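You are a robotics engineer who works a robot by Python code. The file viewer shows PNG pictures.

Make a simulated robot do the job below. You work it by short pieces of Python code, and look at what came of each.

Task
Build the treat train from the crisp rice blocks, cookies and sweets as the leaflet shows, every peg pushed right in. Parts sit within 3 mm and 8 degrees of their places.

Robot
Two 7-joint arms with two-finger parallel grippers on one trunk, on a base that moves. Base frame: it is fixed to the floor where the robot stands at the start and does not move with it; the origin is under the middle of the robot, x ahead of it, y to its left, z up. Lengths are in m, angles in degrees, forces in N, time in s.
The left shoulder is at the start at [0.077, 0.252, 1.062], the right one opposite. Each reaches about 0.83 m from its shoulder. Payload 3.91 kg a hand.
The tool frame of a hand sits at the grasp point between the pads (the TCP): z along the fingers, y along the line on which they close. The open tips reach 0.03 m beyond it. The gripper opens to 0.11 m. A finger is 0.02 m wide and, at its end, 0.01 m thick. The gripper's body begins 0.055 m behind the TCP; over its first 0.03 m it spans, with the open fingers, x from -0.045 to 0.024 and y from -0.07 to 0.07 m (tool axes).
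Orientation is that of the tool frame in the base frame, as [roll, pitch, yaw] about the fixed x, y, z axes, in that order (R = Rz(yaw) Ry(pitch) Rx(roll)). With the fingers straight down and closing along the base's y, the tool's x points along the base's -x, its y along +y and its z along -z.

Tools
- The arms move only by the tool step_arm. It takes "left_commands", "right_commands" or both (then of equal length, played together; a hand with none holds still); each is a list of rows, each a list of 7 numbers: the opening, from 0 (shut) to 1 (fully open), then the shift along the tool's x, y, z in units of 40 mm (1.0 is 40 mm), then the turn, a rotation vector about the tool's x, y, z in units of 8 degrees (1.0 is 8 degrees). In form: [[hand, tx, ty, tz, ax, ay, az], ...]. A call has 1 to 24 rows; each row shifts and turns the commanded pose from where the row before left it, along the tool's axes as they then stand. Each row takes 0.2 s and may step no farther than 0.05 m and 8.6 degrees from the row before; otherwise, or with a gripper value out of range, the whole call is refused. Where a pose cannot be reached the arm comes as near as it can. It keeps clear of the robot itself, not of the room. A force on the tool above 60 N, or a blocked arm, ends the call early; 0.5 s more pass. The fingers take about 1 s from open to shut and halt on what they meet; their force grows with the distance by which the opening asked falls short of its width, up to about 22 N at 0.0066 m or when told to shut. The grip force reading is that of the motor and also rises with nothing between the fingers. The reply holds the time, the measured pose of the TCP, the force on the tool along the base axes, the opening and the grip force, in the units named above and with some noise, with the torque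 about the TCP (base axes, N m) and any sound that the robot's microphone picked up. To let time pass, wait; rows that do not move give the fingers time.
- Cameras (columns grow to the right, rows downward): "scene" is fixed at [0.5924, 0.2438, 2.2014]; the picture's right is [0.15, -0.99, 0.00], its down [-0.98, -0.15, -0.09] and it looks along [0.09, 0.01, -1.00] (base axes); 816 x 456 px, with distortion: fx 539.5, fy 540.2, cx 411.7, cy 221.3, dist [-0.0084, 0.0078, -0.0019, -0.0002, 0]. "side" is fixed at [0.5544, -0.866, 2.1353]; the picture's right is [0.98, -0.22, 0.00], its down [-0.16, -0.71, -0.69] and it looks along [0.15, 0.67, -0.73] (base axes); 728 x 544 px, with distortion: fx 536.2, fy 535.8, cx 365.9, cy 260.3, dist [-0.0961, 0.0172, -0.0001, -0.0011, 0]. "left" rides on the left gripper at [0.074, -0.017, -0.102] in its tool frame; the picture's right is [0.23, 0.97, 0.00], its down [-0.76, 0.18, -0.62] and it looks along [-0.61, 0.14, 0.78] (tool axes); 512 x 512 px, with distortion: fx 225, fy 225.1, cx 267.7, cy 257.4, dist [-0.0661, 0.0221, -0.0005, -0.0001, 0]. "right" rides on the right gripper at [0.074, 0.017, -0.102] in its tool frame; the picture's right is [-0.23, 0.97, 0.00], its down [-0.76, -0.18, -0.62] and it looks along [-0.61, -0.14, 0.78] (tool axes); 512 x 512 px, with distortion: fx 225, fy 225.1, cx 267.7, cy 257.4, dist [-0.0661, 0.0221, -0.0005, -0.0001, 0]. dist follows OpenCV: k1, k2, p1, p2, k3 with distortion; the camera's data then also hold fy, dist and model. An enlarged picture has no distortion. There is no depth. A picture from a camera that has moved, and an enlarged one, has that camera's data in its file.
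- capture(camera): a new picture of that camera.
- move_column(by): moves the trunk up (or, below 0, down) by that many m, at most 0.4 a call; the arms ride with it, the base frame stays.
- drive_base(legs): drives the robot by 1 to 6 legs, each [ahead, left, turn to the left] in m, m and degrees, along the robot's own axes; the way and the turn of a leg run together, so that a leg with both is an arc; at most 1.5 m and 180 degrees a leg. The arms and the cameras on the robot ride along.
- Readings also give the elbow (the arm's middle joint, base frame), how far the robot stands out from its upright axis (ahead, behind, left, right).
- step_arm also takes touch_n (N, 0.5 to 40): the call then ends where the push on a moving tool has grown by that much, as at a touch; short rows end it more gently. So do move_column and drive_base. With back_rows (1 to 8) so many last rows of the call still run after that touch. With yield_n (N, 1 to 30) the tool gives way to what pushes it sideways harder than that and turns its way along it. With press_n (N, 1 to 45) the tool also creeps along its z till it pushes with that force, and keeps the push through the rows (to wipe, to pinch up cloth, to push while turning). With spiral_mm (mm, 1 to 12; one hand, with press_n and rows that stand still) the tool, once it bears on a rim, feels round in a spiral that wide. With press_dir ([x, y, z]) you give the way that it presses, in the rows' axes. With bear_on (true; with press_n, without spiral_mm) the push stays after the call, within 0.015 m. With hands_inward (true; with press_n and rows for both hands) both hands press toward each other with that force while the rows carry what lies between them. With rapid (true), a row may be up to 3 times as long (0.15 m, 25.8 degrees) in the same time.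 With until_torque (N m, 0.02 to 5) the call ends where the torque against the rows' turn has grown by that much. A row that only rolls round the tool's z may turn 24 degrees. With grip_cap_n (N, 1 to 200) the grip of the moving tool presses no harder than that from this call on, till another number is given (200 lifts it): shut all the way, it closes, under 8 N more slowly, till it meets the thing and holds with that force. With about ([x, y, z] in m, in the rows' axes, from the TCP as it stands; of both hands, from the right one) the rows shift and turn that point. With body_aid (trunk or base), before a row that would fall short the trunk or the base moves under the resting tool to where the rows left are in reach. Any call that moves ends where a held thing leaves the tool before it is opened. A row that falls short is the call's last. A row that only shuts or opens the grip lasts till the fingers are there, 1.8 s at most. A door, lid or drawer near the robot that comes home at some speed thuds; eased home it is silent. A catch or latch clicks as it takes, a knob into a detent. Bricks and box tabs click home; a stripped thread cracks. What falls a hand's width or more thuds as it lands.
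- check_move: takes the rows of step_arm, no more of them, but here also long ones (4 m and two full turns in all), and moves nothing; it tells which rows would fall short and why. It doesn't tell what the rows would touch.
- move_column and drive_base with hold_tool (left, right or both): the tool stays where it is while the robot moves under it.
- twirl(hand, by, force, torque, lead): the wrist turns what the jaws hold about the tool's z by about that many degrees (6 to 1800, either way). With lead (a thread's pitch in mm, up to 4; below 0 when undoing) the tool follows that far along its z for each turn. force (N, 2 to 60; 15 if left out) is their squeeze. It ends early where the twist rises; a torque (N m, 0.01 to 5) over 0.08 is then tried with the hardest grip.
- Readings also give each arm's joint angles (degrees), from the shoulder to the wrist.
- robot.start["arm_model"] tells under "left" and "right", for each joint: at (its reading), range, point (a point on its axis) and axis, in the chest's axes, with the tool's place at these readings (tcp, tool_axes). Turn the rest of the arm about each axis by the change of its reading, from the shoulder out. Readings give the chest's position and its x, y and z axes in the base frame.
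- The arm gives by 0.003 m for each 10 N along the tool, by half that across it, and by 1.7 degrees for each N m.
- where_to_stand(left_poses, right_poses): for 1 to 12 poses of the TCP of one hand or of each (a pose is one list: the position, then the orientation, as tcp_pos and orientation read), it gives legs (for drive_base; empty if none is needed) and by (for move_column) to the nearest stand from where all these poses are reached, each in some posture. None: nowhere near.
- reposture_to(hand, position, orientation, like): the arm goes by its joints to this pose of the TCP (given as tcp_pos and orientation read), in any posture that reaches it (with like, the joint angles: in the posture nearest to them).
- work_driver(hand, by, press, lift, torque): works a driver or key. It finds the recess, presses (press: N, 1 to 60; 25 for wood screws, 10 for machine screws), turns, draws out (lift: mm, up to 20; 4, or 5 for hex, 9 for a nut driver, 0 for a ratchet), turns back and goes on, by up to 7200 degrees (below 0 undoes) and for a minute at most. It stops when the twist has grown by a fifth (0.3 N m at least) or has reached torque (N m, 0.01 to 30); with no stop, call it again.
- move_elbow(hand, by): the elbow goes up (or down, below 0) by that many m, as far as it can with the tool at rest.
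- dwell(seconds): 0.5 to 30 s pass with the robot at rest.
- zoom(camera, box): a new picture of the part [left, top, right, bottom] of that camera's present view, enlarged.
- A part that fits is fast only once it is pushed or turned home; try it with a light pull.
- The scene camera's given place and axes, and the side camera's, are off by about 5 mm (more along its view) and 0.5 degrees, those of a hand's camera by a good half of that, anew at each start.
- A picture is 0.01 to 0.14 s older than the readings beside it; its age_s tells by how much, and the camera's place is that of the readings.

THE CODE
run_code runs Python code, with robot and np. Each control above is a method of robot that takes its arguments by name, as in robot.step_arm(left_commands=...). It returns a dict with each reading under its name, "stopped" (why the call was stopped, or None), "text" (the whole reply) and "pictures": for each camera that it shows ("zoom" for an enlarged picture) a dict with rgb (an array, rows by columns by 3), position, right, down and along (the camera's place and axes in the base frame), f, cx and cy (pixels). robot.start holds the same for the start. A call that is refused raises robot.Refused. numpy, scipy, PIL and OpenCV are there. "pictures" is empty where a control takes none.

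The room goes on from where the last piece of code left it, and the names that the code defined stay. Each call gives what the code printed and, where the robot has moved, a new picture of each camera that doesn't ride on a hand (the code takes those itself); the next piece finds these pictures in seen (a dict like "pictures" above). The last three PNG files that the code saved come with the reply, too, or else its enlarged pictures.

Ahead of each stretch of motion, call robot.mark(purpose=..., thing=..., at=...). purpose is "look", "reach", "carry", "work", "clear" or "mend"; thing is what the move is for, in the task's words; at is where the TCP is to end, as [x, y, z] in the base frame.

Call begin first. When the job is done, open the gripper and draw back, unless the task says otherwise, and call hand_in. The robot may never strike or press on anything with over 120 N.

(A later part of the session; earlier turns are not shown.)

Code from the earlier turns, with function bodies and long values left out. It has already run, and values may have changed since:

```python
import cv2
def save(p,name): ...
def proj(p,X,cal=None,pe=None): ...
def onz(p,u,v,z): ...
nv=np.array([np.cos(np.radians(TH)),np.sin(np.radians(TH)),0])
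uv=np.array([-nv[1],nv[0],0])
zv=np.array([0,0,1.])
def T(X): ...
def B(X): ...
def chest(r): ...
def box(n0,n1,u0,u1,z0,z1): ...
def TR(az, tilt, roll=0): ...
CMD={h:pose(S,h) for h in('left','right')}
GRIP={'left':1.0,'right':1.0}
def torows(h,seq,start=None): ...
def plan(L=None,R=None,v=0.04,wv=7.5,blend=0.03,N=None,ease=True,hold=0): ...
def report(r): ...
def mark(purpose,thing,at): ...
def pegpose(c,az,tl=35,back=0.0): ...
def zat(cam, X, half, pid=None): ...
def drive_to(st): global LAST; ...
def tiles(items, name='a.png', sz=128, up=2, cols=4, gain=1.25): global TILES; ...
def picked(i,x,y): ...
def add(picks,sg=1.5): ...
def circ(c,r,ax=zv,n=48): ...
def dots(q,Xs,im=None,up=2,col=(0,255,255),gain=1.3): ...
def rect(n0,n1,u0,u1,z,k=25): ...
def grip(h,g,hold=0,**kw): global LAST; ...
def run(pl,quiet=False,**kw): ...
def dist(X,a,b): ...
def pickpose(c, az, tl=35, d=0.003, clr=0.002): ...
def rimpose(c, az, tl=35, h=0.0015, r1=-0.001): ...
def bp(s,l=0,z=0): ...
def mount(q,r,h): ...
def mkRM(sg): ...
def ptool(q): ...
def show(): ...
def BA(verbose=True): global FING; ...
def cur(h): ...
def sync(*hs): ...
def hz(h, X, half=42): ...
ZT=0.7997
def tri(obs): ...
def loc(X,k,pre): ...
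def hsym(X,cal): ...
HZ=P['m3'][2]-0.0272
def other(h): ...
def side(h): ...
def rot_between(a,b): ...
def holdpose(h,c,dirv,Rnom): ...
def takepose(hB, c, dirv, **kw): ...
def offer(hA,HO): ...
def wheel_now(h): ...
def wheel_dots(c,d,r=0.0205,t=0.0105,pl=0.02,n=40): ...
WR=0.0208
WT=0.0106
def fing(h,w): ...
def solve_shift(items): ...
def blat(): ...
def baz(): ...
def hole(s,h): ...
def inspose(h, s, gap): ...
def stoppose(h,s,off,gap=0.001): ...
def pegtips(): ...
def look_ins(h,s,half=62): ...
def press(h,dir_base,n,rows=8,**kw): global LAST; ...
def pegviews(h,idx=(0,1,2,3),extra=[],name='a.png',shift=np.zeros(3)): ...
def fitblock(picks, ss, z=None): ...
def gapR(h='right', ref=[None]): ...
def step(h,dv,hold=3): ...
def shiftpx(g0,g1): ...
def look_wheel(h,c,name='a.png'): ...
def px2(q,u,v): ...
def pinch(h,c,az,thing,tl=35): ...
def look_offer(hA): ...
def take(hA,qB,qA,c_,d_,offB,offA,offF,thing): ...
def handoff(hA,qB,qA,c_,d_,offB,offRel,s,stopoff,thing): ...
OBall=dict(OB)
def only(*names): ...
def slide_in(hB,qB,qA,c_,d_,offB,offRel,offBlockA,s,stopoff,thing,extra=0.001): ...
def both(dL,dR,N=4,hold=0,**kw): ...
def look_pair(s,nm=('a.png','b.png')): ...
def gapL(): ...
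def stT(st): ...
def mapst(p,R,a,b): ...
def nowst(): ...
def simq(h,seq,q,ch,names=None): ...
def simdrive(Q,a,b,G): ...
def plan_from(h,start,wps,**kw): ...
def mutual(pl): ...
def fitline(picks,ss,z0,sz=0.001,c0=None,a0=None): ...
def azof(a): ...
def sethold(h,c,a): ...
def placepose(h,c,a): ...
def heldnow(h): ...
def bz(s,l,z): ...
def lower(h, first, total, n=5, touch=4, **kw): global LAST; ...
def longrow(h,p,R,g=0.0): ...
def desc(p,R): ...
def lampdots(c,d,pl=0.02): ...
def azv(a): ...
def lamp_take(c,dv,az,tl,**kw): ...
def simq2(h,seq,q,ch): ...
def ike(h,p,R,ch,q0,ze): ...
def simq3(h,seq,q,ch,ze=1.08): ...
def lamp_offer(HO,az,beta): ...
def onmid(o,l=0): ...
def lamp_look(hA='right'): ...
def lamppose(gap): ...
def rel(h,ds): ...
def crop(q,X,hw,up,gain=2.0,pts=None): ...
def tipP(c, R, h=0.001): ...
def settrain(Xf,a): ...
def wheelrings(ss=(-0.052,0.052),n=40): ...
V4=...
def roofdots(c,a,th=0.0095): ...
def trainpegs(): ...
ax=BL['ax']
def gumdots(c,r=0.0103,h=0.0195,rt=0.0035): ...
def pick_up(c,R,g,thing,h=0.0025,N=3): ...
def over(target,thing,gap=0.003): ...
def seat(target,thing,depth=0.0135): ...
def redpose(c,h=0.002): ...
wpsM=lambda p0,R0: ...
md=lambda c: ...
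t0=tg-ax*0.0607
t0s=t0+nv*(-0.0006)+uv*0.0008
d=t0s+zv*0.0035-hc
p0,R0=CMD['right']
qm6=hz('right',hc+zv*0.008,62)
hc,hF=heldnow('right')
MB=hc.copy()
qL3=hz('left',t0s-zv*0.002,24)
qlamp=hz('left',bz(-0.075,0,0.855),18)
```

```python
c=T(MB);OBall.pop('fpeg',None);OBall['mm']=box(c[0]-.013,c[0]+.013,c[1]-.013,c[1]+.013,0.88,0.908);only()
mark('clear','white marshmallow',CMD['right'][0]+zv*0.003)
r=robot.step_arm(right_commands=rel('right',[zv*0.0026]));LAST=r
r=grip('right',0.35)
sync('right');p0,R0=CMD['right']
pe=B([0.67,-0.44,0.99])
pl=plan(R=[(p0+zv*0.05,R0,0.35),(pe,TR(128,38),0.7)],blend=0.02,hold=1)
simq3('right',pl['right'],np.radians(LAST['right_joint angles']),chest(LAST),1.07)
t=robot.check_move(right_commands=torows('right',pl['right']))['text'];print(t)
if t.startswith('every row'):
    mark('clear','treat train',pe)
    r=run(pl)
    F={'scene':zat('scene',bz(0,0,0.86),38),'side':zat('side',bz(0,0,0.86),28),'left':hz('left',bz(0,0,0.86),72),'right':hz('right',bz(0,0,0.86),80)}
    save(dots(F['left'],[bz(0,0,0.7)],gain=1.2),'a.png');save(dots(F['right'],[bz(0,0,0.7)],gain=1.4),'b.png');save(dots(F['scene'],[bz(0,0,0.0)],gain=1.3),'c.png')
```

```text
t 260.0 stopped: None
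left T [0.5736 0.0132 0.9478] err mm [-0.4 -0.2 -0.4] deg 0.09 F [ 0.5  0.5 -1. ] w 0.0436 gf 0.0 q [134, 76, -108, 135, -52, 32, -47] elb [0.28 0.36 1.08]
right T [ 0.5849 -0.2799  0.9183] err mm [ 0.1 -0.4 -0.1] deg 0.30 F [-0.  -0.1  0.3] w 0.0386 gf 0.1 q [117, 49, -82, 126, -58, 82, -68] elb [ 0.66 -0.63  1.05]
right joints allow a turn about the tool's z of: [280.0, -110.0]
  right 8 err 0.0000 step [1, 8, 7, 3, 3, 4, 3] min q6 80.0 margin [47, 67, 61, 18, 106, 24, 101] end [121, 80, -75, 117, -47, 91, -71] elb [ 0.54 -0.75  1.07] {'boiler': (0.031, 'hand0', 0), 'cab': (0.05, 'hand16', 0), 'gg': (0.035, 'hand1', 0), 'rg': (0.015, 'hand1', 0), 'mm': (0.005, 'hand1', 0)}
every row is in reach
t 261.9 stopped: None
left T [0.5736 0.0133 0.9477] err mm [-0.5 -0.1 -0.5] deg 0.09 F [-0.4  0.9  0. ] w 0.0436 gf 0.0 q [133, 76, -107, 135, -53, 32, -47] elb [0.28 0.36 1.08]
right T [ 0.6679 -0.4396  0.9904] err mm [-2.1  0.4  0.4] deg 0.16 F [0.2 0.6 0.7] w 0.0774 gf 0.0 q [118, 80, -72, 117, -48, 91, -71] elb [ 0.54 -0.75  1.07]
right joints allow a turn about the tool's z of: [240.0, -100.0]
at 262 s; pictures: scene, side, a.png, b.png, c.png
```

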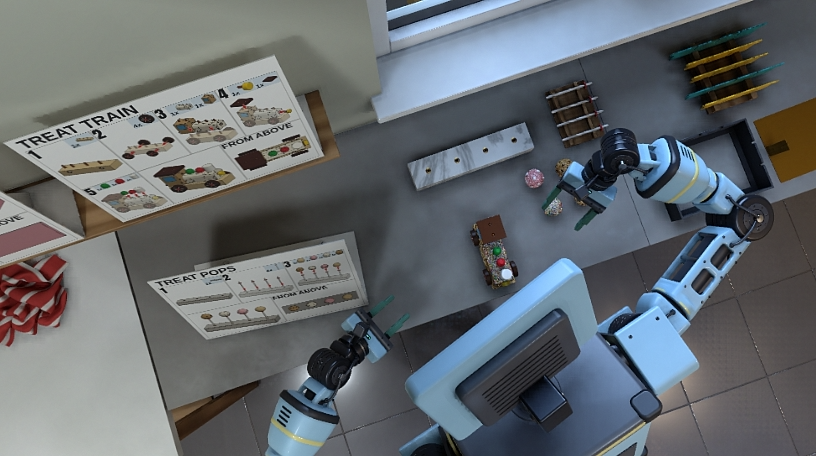

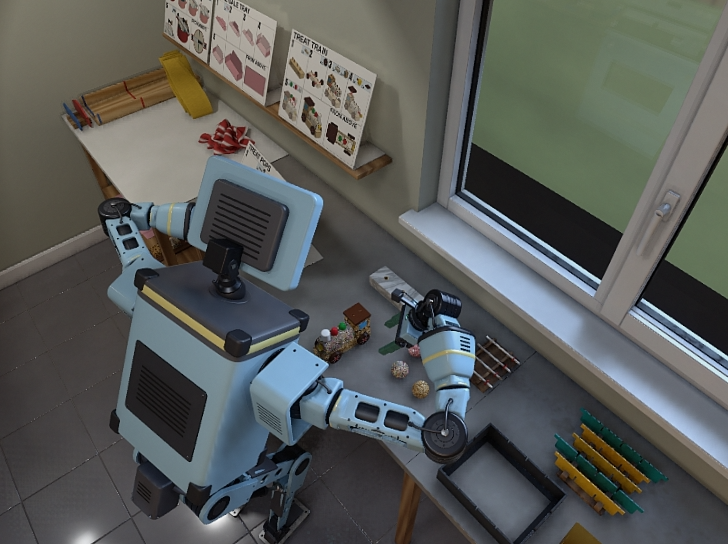

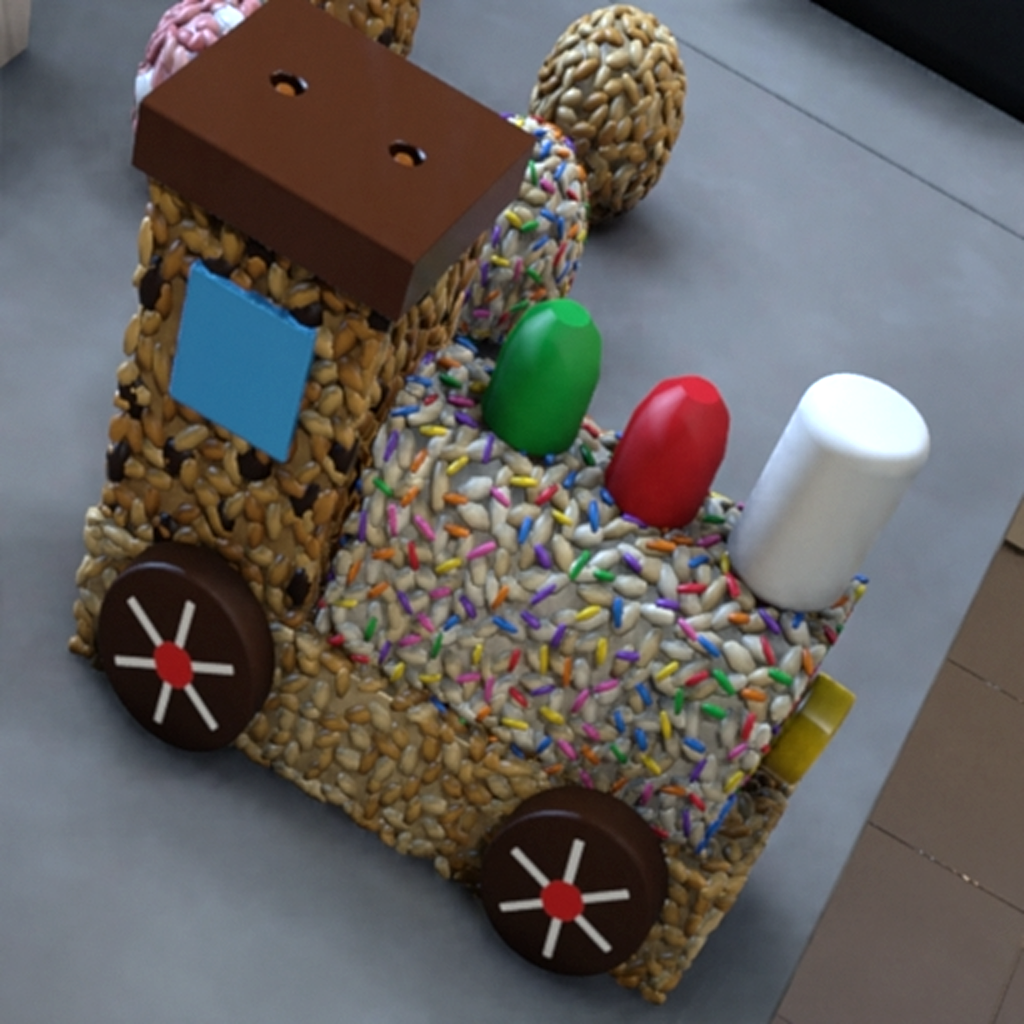

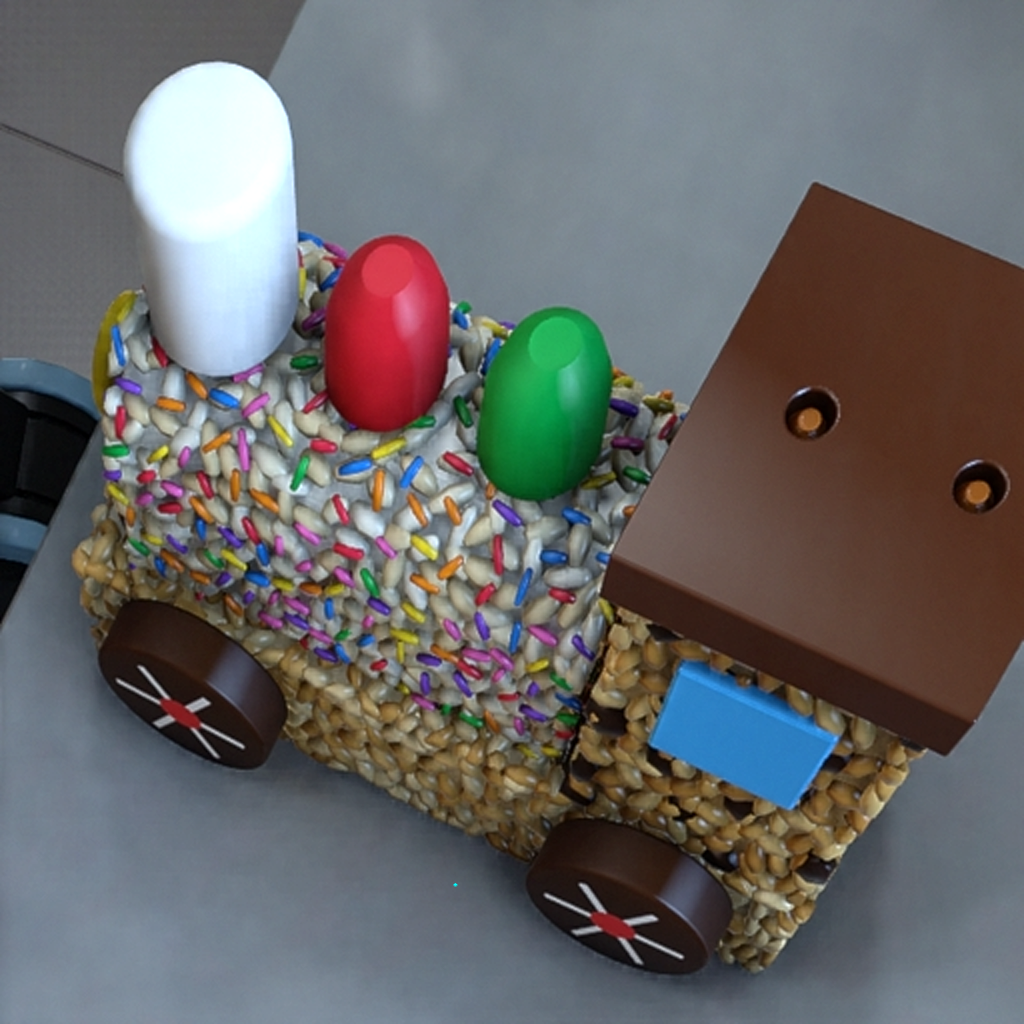

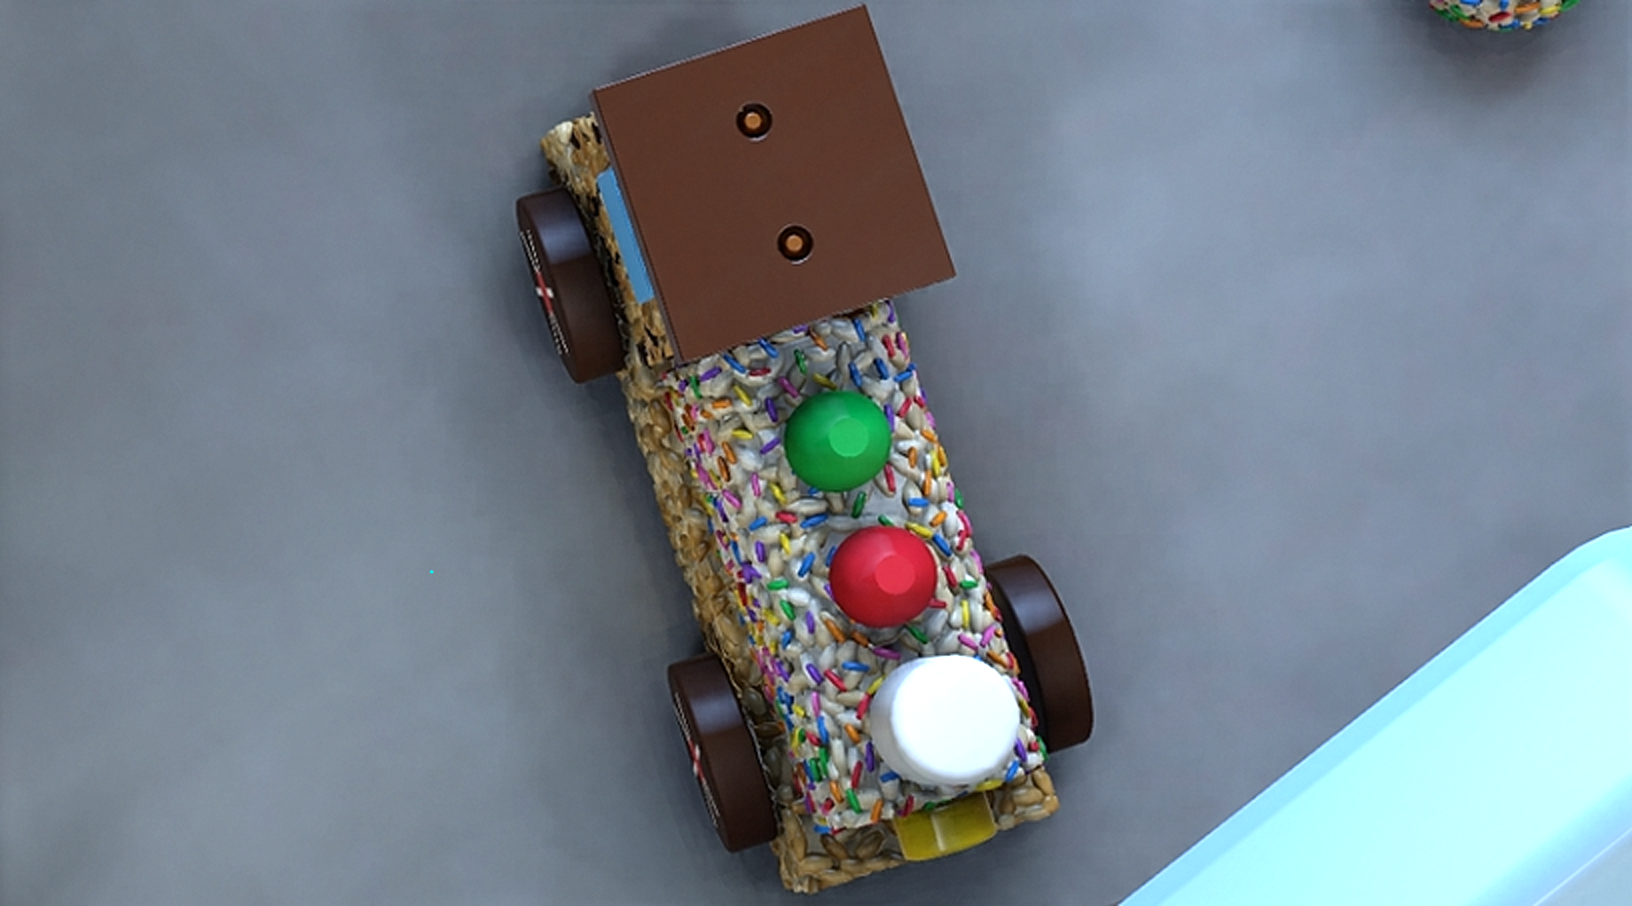

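```python
def patch(q,X,hw,up=1.0,axs=None):
    # top-down orthophoto at the height of X, in train axes
    g=np.arange(-hw,hw,0.0001);S,Lt=np.meshgrid(-g,-g,indexing='ij');Xs=X+S[...,None]*ax+Lt[...,None]*blat()
    u=proj(q,Xs.reshape(-1,3)).reshape(len(g),len(g),2).astype(np.float32)
    return cv2.remap(q['rgb'],u[...,0],u[...,1],cv2.INTER_CUBIC)
def shift(a,b):
    ga,gb=[cv2.cvtColor(x,cv2.COLOR_RGB2GRAY).astype(np.float32) for x in(a,b)];m=30
    r=cv2.matchTemplate(gb,ga[m:-m,m:-m],cv2.TM_CCOEFF_NORMED);_,v,_,l=cv2.minMaxLoc(r);return -(l[1]-m)*0.1,-(l[0]-m)*0.1,round(v,2)
for cam in('scene','side'):
    A=V4[cam];Bq=zat(cam,bz(0,0,0.86),40 if cam=='scene' else 30)
    sg=1 if cam=='scene' else -1
    for nm,X,hw in(('base side',bz(0,0.026*sg,0.822),0.009),('base front',bz(-0.079,0.018*sg,0.833),0.008),('FL',bz(-0.052,0.039,0.826),0.009),('RL',bz(0.052,0.039,0.826),0.009),('FR',bz(-0.052,-0.039,0.826),0.009),('RR',bz(0.052,-0.039,0.826),0.009),('lamp',bz(-0.08,0,0.86),0.008)):
        if cam=='side' and nm in('FL','RL'): continue
        if cam=='scene' and nm=='RR': continue
        print(cam,nm,'along, across mm:',np.round(shift(patch(A,X,hw),patch(Bq,X,hw)),2))
o=patch(F['scene'],bz(0,0,0.835),0.1);save(cv2.resize(np.clip(o*1.3,0,255).astype(np.uint8)[:,450:1550],None,fx=0.55,fy=0.55),'a.png');save(F['side']['rgb'],'b.png')
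```

```text
scene base side along, across mm: [-0.3   0.2   0.87]
scene base front along, across mm: [-0.4  0.3  0.7]
scene FL along, across mm: [0.1  0.3  0.95]
scene RL along, across mm: [-0.1   0.8   0.74]
scene FR along, across mm: [ 0.   -0.8   0.98]
scene lamp along, across mm: [-1.1   1.    0.96]
side base side along, across mm: [-0.2   0.2   0.94]
side base front along, across mm: [-0.2   0.3   0.97]
side FR along, across mm: [-0.3  -0.6   0.97]
side RR along, across mm: [-0.7 -1.4  0.9]
side lamp along, across mm: [-1.2   1.2   0.95]
at 262 s; pictures: a.png, b.png
```

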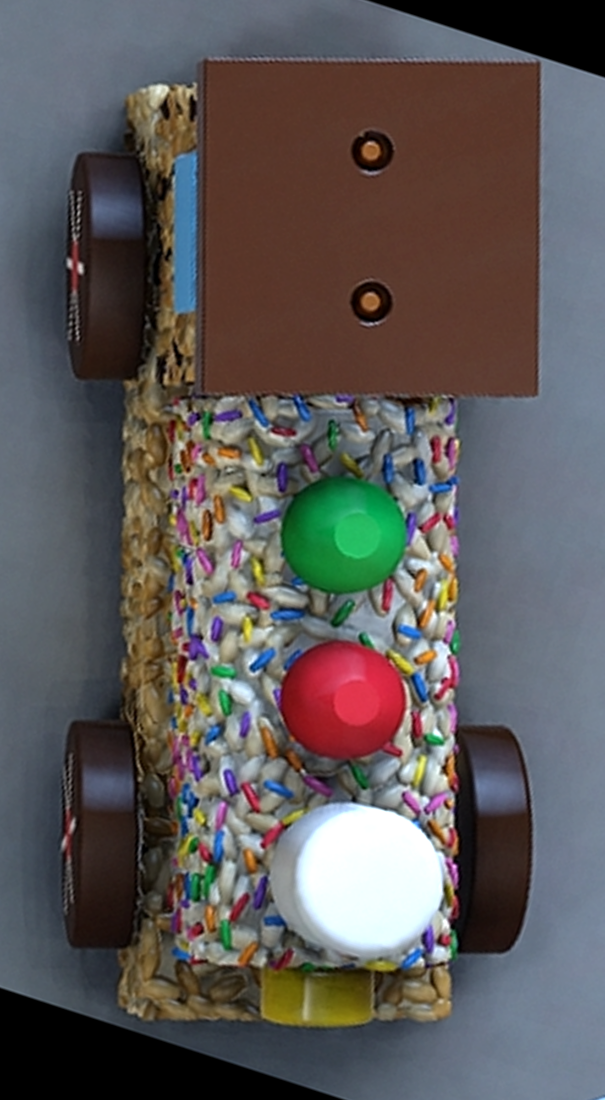

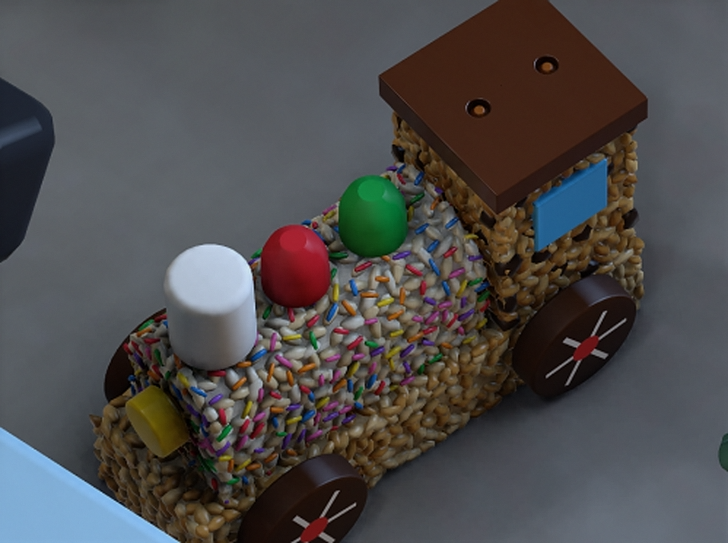

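```python
def views():
    return {'scene':zat('scene',bz(0,0,0.86),40),'side':zat('side',bz(0,0,0.85),30),'left':hz('left',bz(0,0,0.85),72),'right':hz('right',bz(0,-0.02,0.84),85)}
Va=views();r=robot.dwell(seconds=15);LAST=r;Vb=views()
items=(('FL',bz(-0.052,0.039,0.824),('scene','left')),('RL',bz(0.052,0.039,0.824),('scene','left')),('FR',bz(-0.052,-0.039,0.824),('side','right')),('RR',bz(0.052,-0.039,0.824),('side','right')),('lamp',bz(-0.08,0,0.86),('scene','side')))
for nm,X,cams in items:
    for cam in cams: 
        Vb[cam].update({k:Va[cam][k] for k in()})
        print(nm,cam,np.round(shift(patch(Va[cam],X,0.009),patch(Vb[cam],X,0.009)),2))
for nm,X in(('boiler front',bz(-0.064,-0.012,0.877)),('lamp',bz(-0.08,0,0.86))):
    print(nm,'since the squeeze',[np.round(shift(patch(V4[c],X,0.007),patch(Vb[c],X,0.007)),2) for c in('scene','side')])
tiles([(nm+' '+cam,Vb[cam],X*[1,1,0]+zv*HZ) for nm,X,cams in items[:4] for cam in cams],sz=128,up=2,cols=4,gain=1.5)
```

```text
FL scene [0. 0. 1.]
FL left [0. 0. 1.]
RL scene [0. 0. 1.]
RL left [0. 0. 1.]
FR side [0. 0. 1.]
FR right [-0.1  0.   1. ]
RR side [0. 0. 1.]
RR right [-0.1  0.   1. ]
lamp scene [0. 0. 1.]
lamp side [0.   0.   0.99]
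boiler front since the squeeze [array([ 3.  , -2.2 ,  0.32]), array([-1.1 ,  0.9 ,  0.74])]
lamp since the squeeze [array([-1.2 ,  1.  ,  0.94]), array([-1.3 ,  0.9 ,  0.94])]
at 277 s; pictures: scene, side, a.png
```

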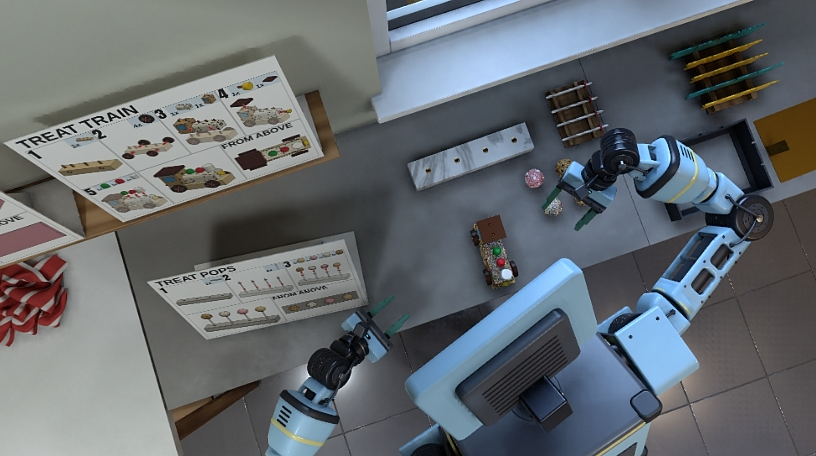

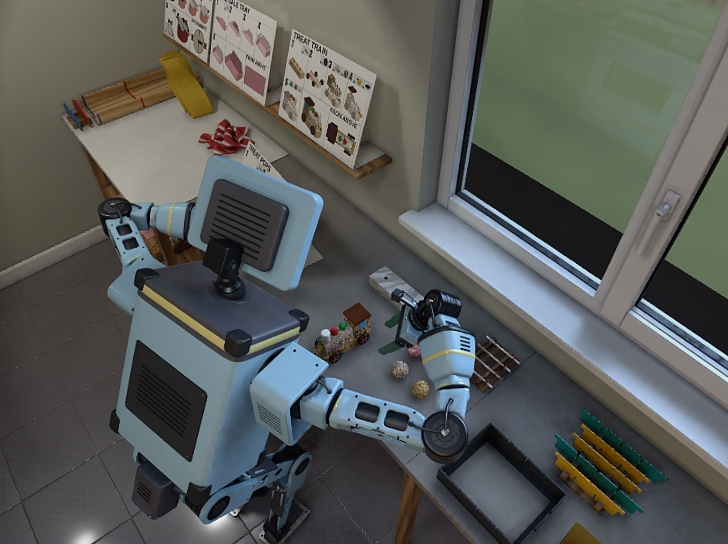

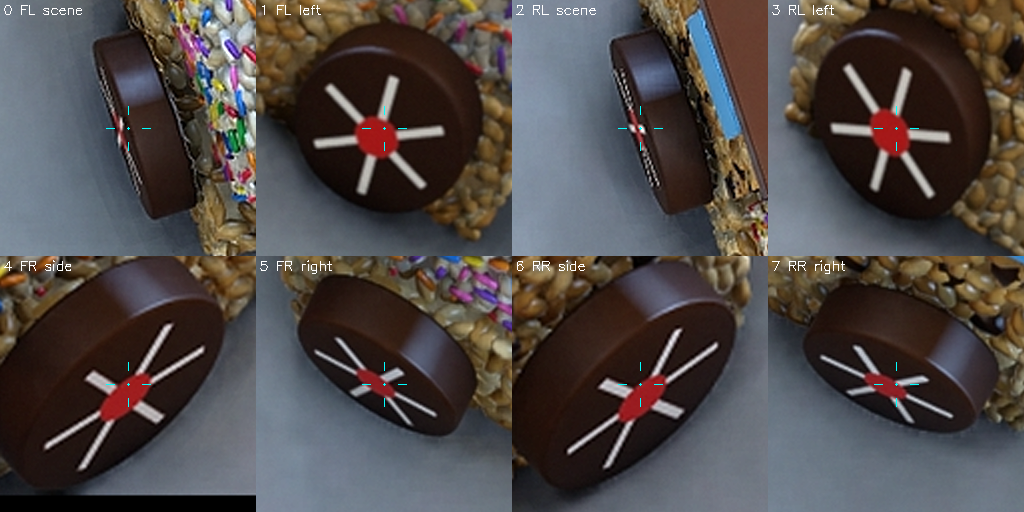

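```python
def loc3(X): d=X-bz(0,0,0);return np.round([d@ax*1e3,d@blat()*1e3,(X[2]-ZT)*1e3],1)
H={}
for nm,a,b in(('FL',(0,121,133),(1,376,138)),('RL',(2,637,129),(3,890,133)),('FR',(4,125,399),(5,377,384)),('RR',(6,643,399),(7,885,386))):
    X,e=tri([picked(*a),picked(*b)]);H[nm]=X;print(nm,loc3(X),np.round(e*1e3,1))
print('track front/rear mm',np.round([(H['FL']-H['FR'])@blat()*1e3,(H['RL']-H['RR'])@blat()*1e3],1),'design about 78.4 plus the painted hub')
for nm,a,b,c in(('green',(849,438),(572,313),(555,345)),('red',(895,575),(703,391),(386,271)),('roof f',(795,243),(408,153),(812,411)),('roof r',(754,120),(288,83),(981,486))):
    X,e=tri([px2(F['scene'],*a),px2(F['left'],*b),px2(F['right'],*c)]);print(nm,loc3(X),np.round(e*1e3,1))
s0=robot.start['pictures'];save(np.vstack([s0['scene']['rgb'],seen['scene']['rgb']]),'a.png')
```

```text
FL [-52.1  40.6  20.3] [0.5 0.5]
RL [52.4 39.7 21. ] [0.4 0.4]
FR [-53.7 -39.8  21.1] [0.5 0.5]
RR [ 50.3 -41.2  22.5] [0.6 0.6]
track front/rear mm [80.4 80.9] design about 78.4 plus the painted hub
green [ 2.5  1.1 99.9] [0.3 0.5 0.6]
red [-26.5   1.2  99.9] [0.4 0.4 0.7]
roof f [ 42.7   0.3 108.2] [0.6 0.5 0.8]
roof r [6.88e+01 1.00e-01 1.08e+02] [0.6 0.5 0.8]
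at 277 s; pictures: a.png
```

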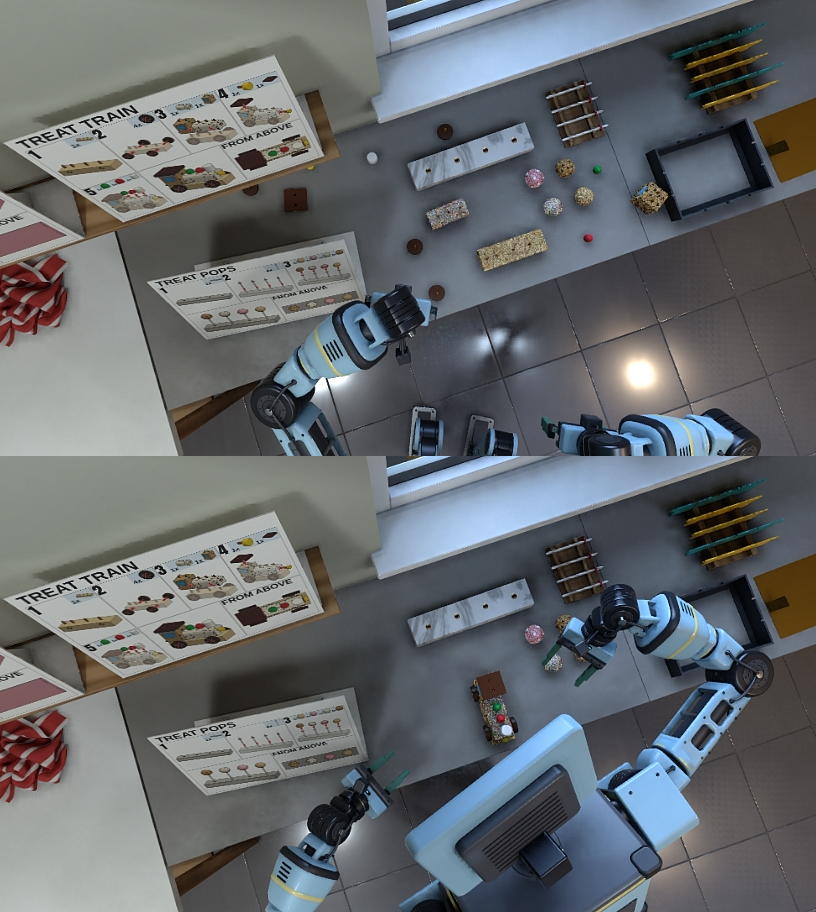

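```python
OBall['train']=box(0.542,0.716,-0.3175,-0.234,0.80,0.843);only()
sync();p0,R0=CMD['right']
Rf=TR(baz()+180,5);pf=bz(-0.0525,0.0003,0.8285)-Rf[:,2]*0.03
Rb=TR(baz()+180,0);pb=bz(0.0513,0.0001,0.8285)-Rb[:,2]*0.03
plF=plan(R=[(pf+zv*0.115-uv*0.02+nv*0.01,TR(172,10),0.87),(pf+zv*0.08,Rf,0.87),(pf+zv*0.022,Rf,0.87)],blend=0.02,hold=1)
seq=plF['right']+[(pf,Rf,0.87),(pf+zv*0.02,Rf,0.87),((pf+pb)/2+zv*0.02,Rb,0.87),(pb+zv*0.02,Rb,0.87),(pb,Rb,0.87)]
simq3('right',seq,np.radians(LAST['right_joint angles']),chest(LAST),1.07)
print(robot.check_move(right_commands=torows('right',seq))['text'])
print([desc(*x[:2]) for x in plF['right'][::2]])
```

```text
right 18 err 0.0000 step [1, 6, 7, 9, 6, 5, 10] min q6 84.0 margin [46, 61, 52, 7, 73, 15, 88] end [124, 41, -95, 122, -91, 86, -84] elb [ 0.68 -0.58  1.07] {'train': (0.001, 'hand0', 13), 'boiler': (0.021, 'hand0', 14), 'cab': (0.002, 'hand15', 17), 'gg': (0.008, 'hand14', 13), 'rg': (0.008, 'hand14', 13), 'mm': (0.003, 'hand15', 13)}
every row is in reach
[([0.665, -0.432, 0.989], 'az 129 tilt 37 xaz 131'), ([0.646, -0.398, 0.985], 'az 137 tilt 30 xaz 142'), ([0.625, -0.36, 0.981], 'az 146 tilt 23 xaz 154'), ([0.603, -0.321, 0.976], 'az 158 tilt 15 xaz 165'), ([0.584, -0.284, 0.955], 'az 175 tilt 7 xaz 176'), ([0.579, -0.275, 0.894], 'az 179 tilt 5 xaz 179'), ([0.579, -0.275, 0.88], 'az 179 tilt 5 xaz 179')]
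at 277 s; pictures: scene, side
```

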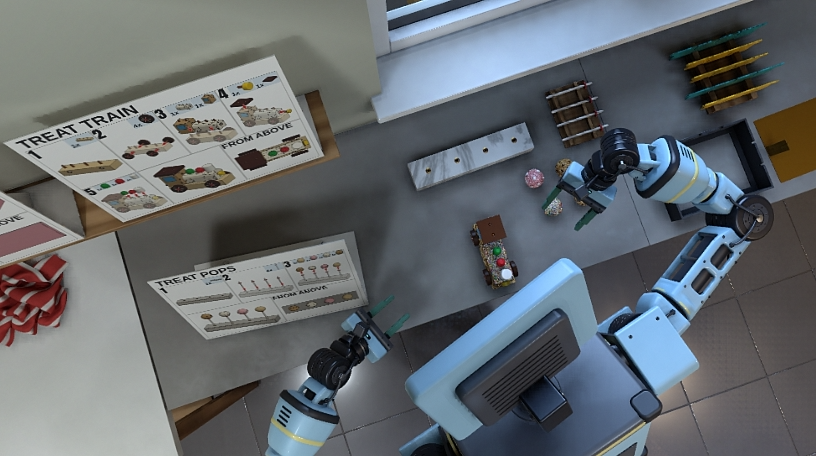

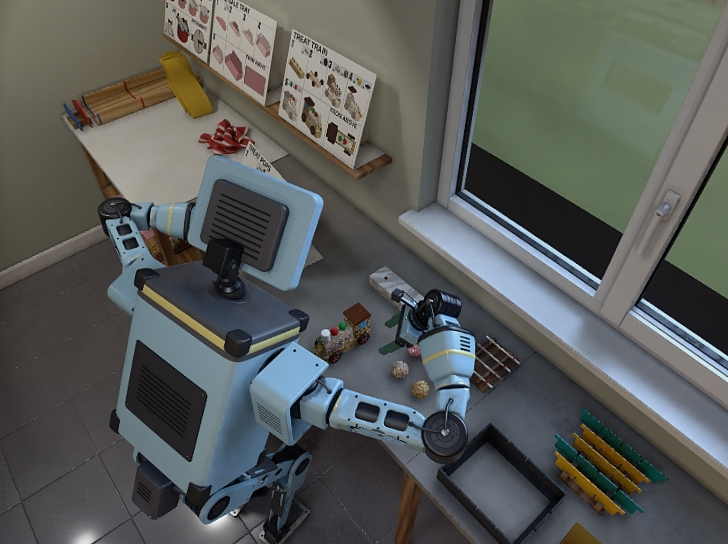

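```python
mark('reach','front wheels',pf+zv*0.022)
r=run(plF)
def rings(s): return np.vstack([circ(bz(s,sg*l,HZ),WR,blat(),40) for sg in(1,-1) for l in(0.0286,0.0286+WT)])
qf1=hz('right',bz(-0.055,0,0.84),90)
cor=[bz(-0.0862,sg*0.0268,z) for sg in(1,-1) for z in(0.8,0.8337)]
save(dots(qf1,np.vstack([rings(-0.0525),cor]),gain=1.5),'a.png');print(np.round(T(cur('right')[0]-pf)*1e3,2))
```

```text
t 279.8 stopped: None
left T [0.5736 0.0132 0.9478] err mm [-0.4 -0.  -0.2] deg 0.11 F [ 0.8 -0.9  0.2] w 0.0436 gf 0.0 q [133, 76, -107, 135, -53, 32, -47] elb [0.28 0.36 1.08]
right T [ 0.5811 -0.2759  0.8782] err mm [ 2.1 -0.9 -2.2] deg 0.42 F [-0.3  0.  -0.2] w 0.095 gf 0.0 q [120, 38, -87, 136, -85, 90, -67] elb [ 0.69 -0.57  1.06]
right joints allow a turn about the tool's z of: [240.0, -100.0]
[ 1.82 -0.72 20.16]
at 280 s; pictures: scene, side, a.png
```

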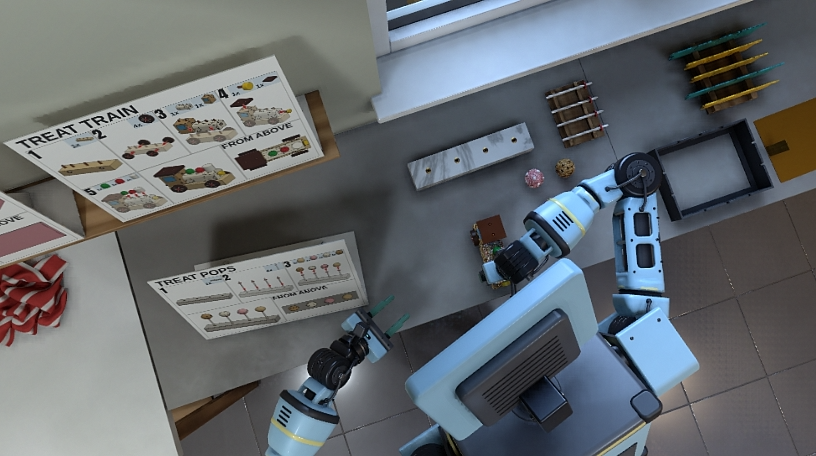

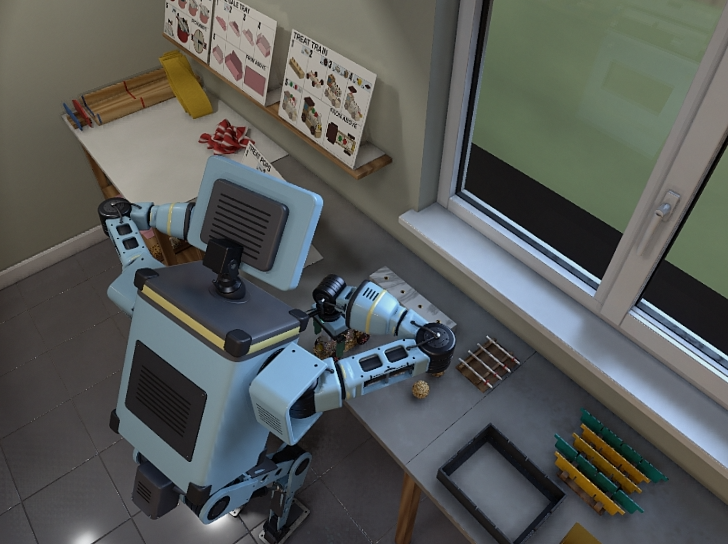

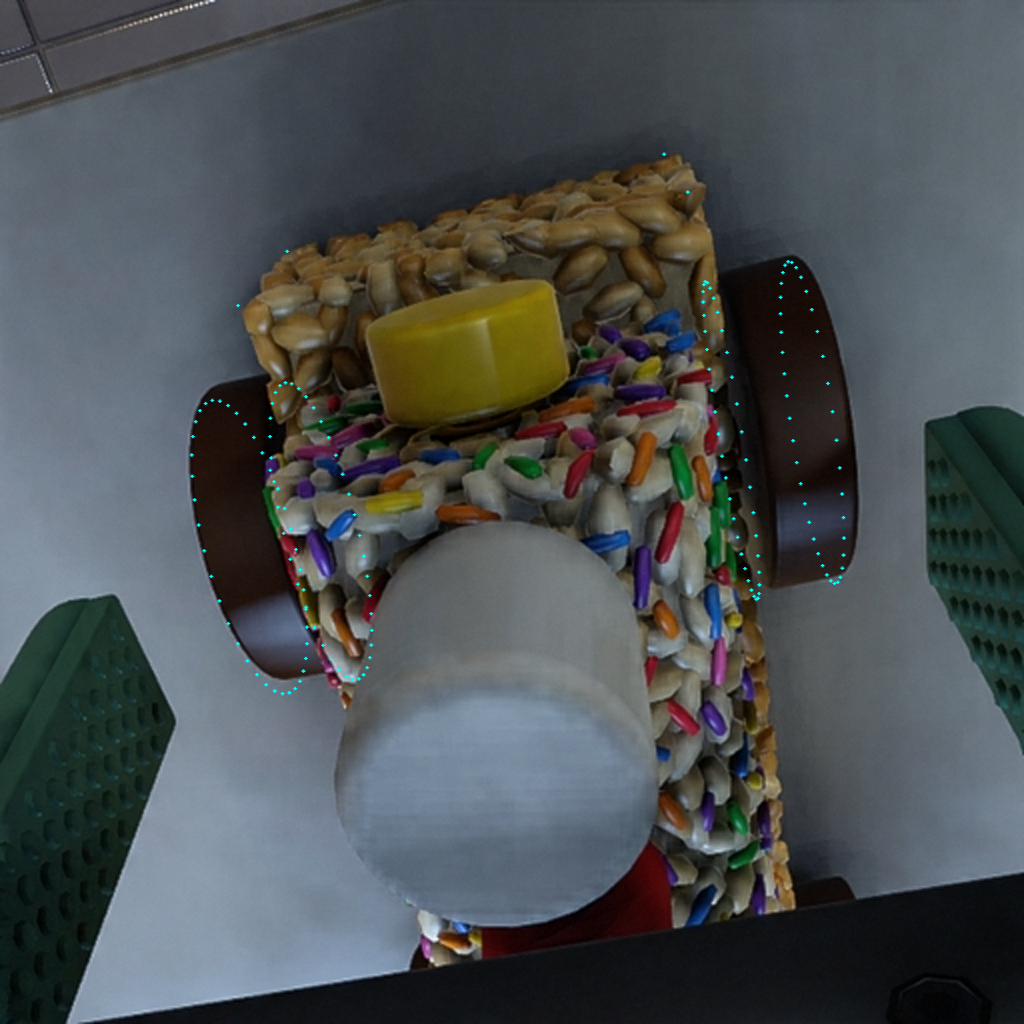

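```python
cb=(onz(*px2(qf1,245,305),0.8337)+onz(*px2(qf1,704,187),0.8337))/2;lf=(cb-bz(0,0,0))@blat();print('base centre line',lf)
pf2=bz(-0.053,lf,0.8279)-Rf[:,2]*0.03;d=pf2-cur('right')[0]
mark('reach','front wheels',pf2)
r=lower('right',d*[1,1,0.35],d*[0,0,0.65],n=2,touch=4);print(np.round(T(cur('right')[0]-pf2)*1e3,2))
qf2=hz('right',bz(-0.055,0,0.84),100);qLc=hz('left',bz(-0.052,0,0.90),30)
save(dots(qf2,rings(-0.0525),gain=1.5),'a.png');save(qLc['rgb'],'b.png')
```

```text
base centre line 0.001375055440126722
t 281.1 stopped: None
left T [0.5736 0.0132 0.9478] err mm [-0.4 -0.  -0.2] deg 0.11 F [ 0.4 -0.2  0.4] w 0.0436 gf 0.0 q [133, 76, -107, 135, -53, 32, -47] elb [0.28 0.36 1.08]
right T [ 0.5801 -0.2757  0.8576] err mm [ 0.6 -0.4 -0.5] deg 0.16 F [ 0.2 -0.  -0.3] w 0.095 gf 0.0 q [118, 38, -89, 137, -89, 89, -66] elb [ 0.68 -0.57  1.05]
right joints allow a turn about the tool's z of: [240.0, -100.0]
[ 0.97 -1.38  0.36]
at 281 s; pictures: scene, side, a.png, b.png
```

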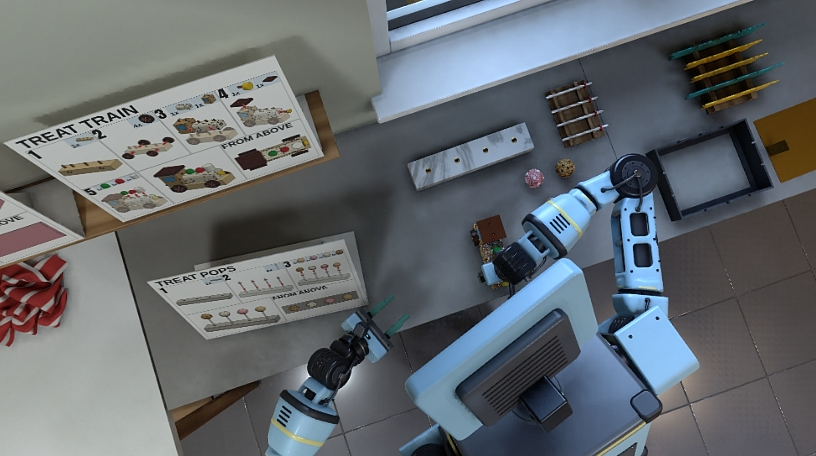

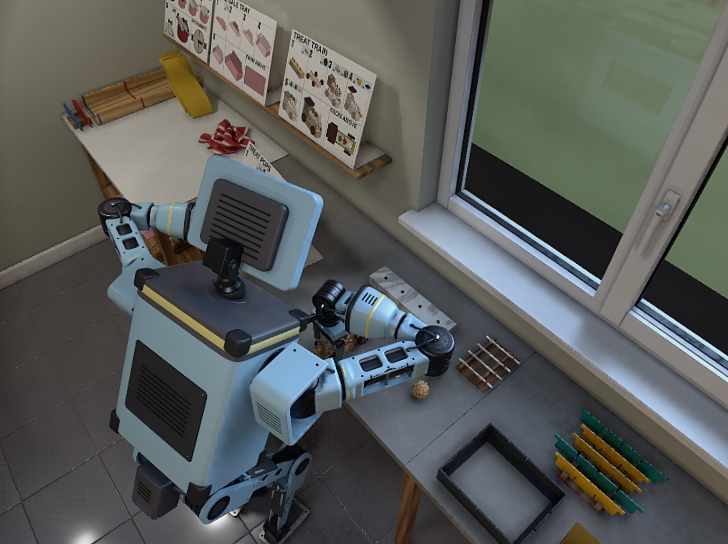

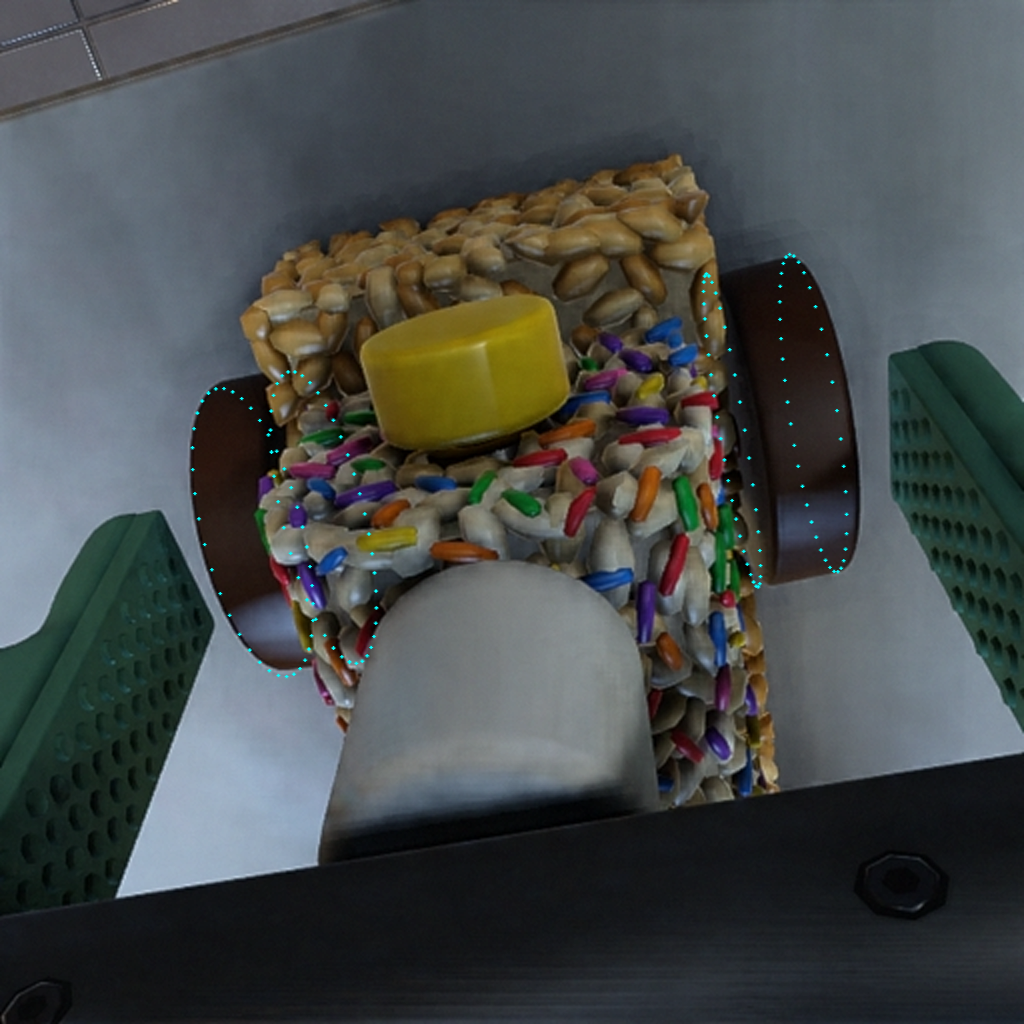

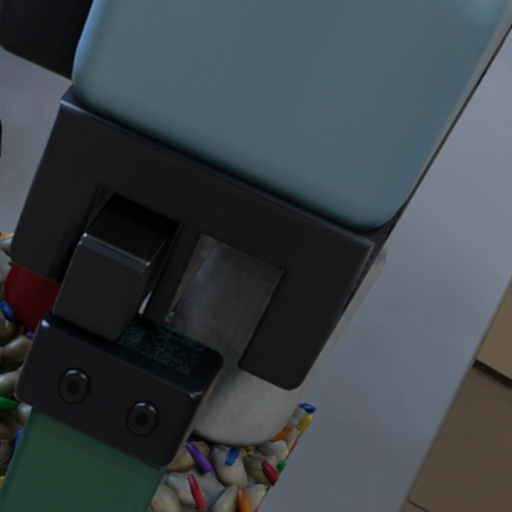

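```python
mark('work','front wheels',pf2)
rows=rel('right',[blat()*0.0012]);rows[0][0]=0.8;rows.append([0.6,0,0,0,0,0,0])
r=robot.step_arm(right_commands=rows);LAST=r;GRIP['right']=0.6;report(r)
mark('clear','front wheels',pf2)
r=grip('right',0.87)
qf3=hz('right',bz(-0.055,0,0.84),100);save(dots(qf3,rings(-0.0525),gain=1.5),'a.png')
sync('right');p0,R0=CMD['right']
pb=bz(0.0513,0.0008,0.8279)-Rb[:,2]*0.03
pl=plan(R=[(p0+zv*0.022,R0,0.87),(pb+zv*0.024,Rb,0.87),(pb+zv*0.016,Rb,0.87)],v=0.03,blend=0.015,hold=1)
print(np.round([T(x[0]) for x in pl['right']],3))
simq3('right',pl['right'],np.radians(LAST['right_joint angles']),chest(LAST),1.06)
```

```text
t 286.3 stopped: None
left T [0.5735 0.0131 0.9478] err mm [-0.6 -0.1 -0.2] deg 0.11 F [-0.6 -1.2  0. ] w 0.0436 gf 0.1 q [133, 76, -107, 135, -53, 32, -47] elb [0.28 0.36 1.08]
right T [ 0.5777 -0.2741  0.8597] err mm [-1.9  1.2  1.6] deg 0.31 F [-0.8 -0.8  0.5] w 0.077 gf 21.5 q [118, 38, -89, 136, -89, 90, -66] elb [ 0.68 -0.57  1.04]
right joints allow a turn about the tool's z of: [240.0, -100.0]
t 287.2 stopped: None
left T [0.5736 0.0132 0.9478] err mm [-0.4 -0.  -0.2] deg 0.11 F [0.3 0.8 0.5] w 0.0436 gf 0.0 q [133, 76, -107, 135, -53, 32, -47] elb [0.28 0.36 1.08]
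right T [ 0.5774 -0.2726  0.8586] err mm [-2.1  2.6  0.5] deg 0.34 F [-0.7  0.4 -0.1] w 0.0958 gf 0.0 q [118, 38, -89, 136, -89, 90, -66] elb [ 0.69 -0.57  1.04]
right joints allow a turn about the tool's z of: [240.0, -100.0]
[[ 0.578 -0.272  0.872]
 [ 0.595 -0.273  0.881]
 [ 0.623 -0.274  0.882]
 [ 0.65  -0.275  0.882]
 [ 0.675 -0.275  0.88 ]
 [ 0.68  -0.276  0.874]
 [ 0.68  -0.276  0.874]]
  right 7 err 0.0000 step [0, 1, 2, 4, 1, 2, 5] min q6 89.0 margin [49, 60, 57, 7, 73, 23, 88] end [121, 41, -89, 122, -91, 91, -84] elb [ 0.68 -0.58  1.06] {'train': (0.003, 'hand0', 0), 'boiler': (0.018, 'hand2', 0), 'cab': (0.013, 'hand4', 3), 'gg': (0.022, 'hand12', 0), 'rg': (0.021, 'hand14', 0), 'mm': (0.016, 'hand15', 0)}
at 287 s; pictures: scene, side, a.png
```

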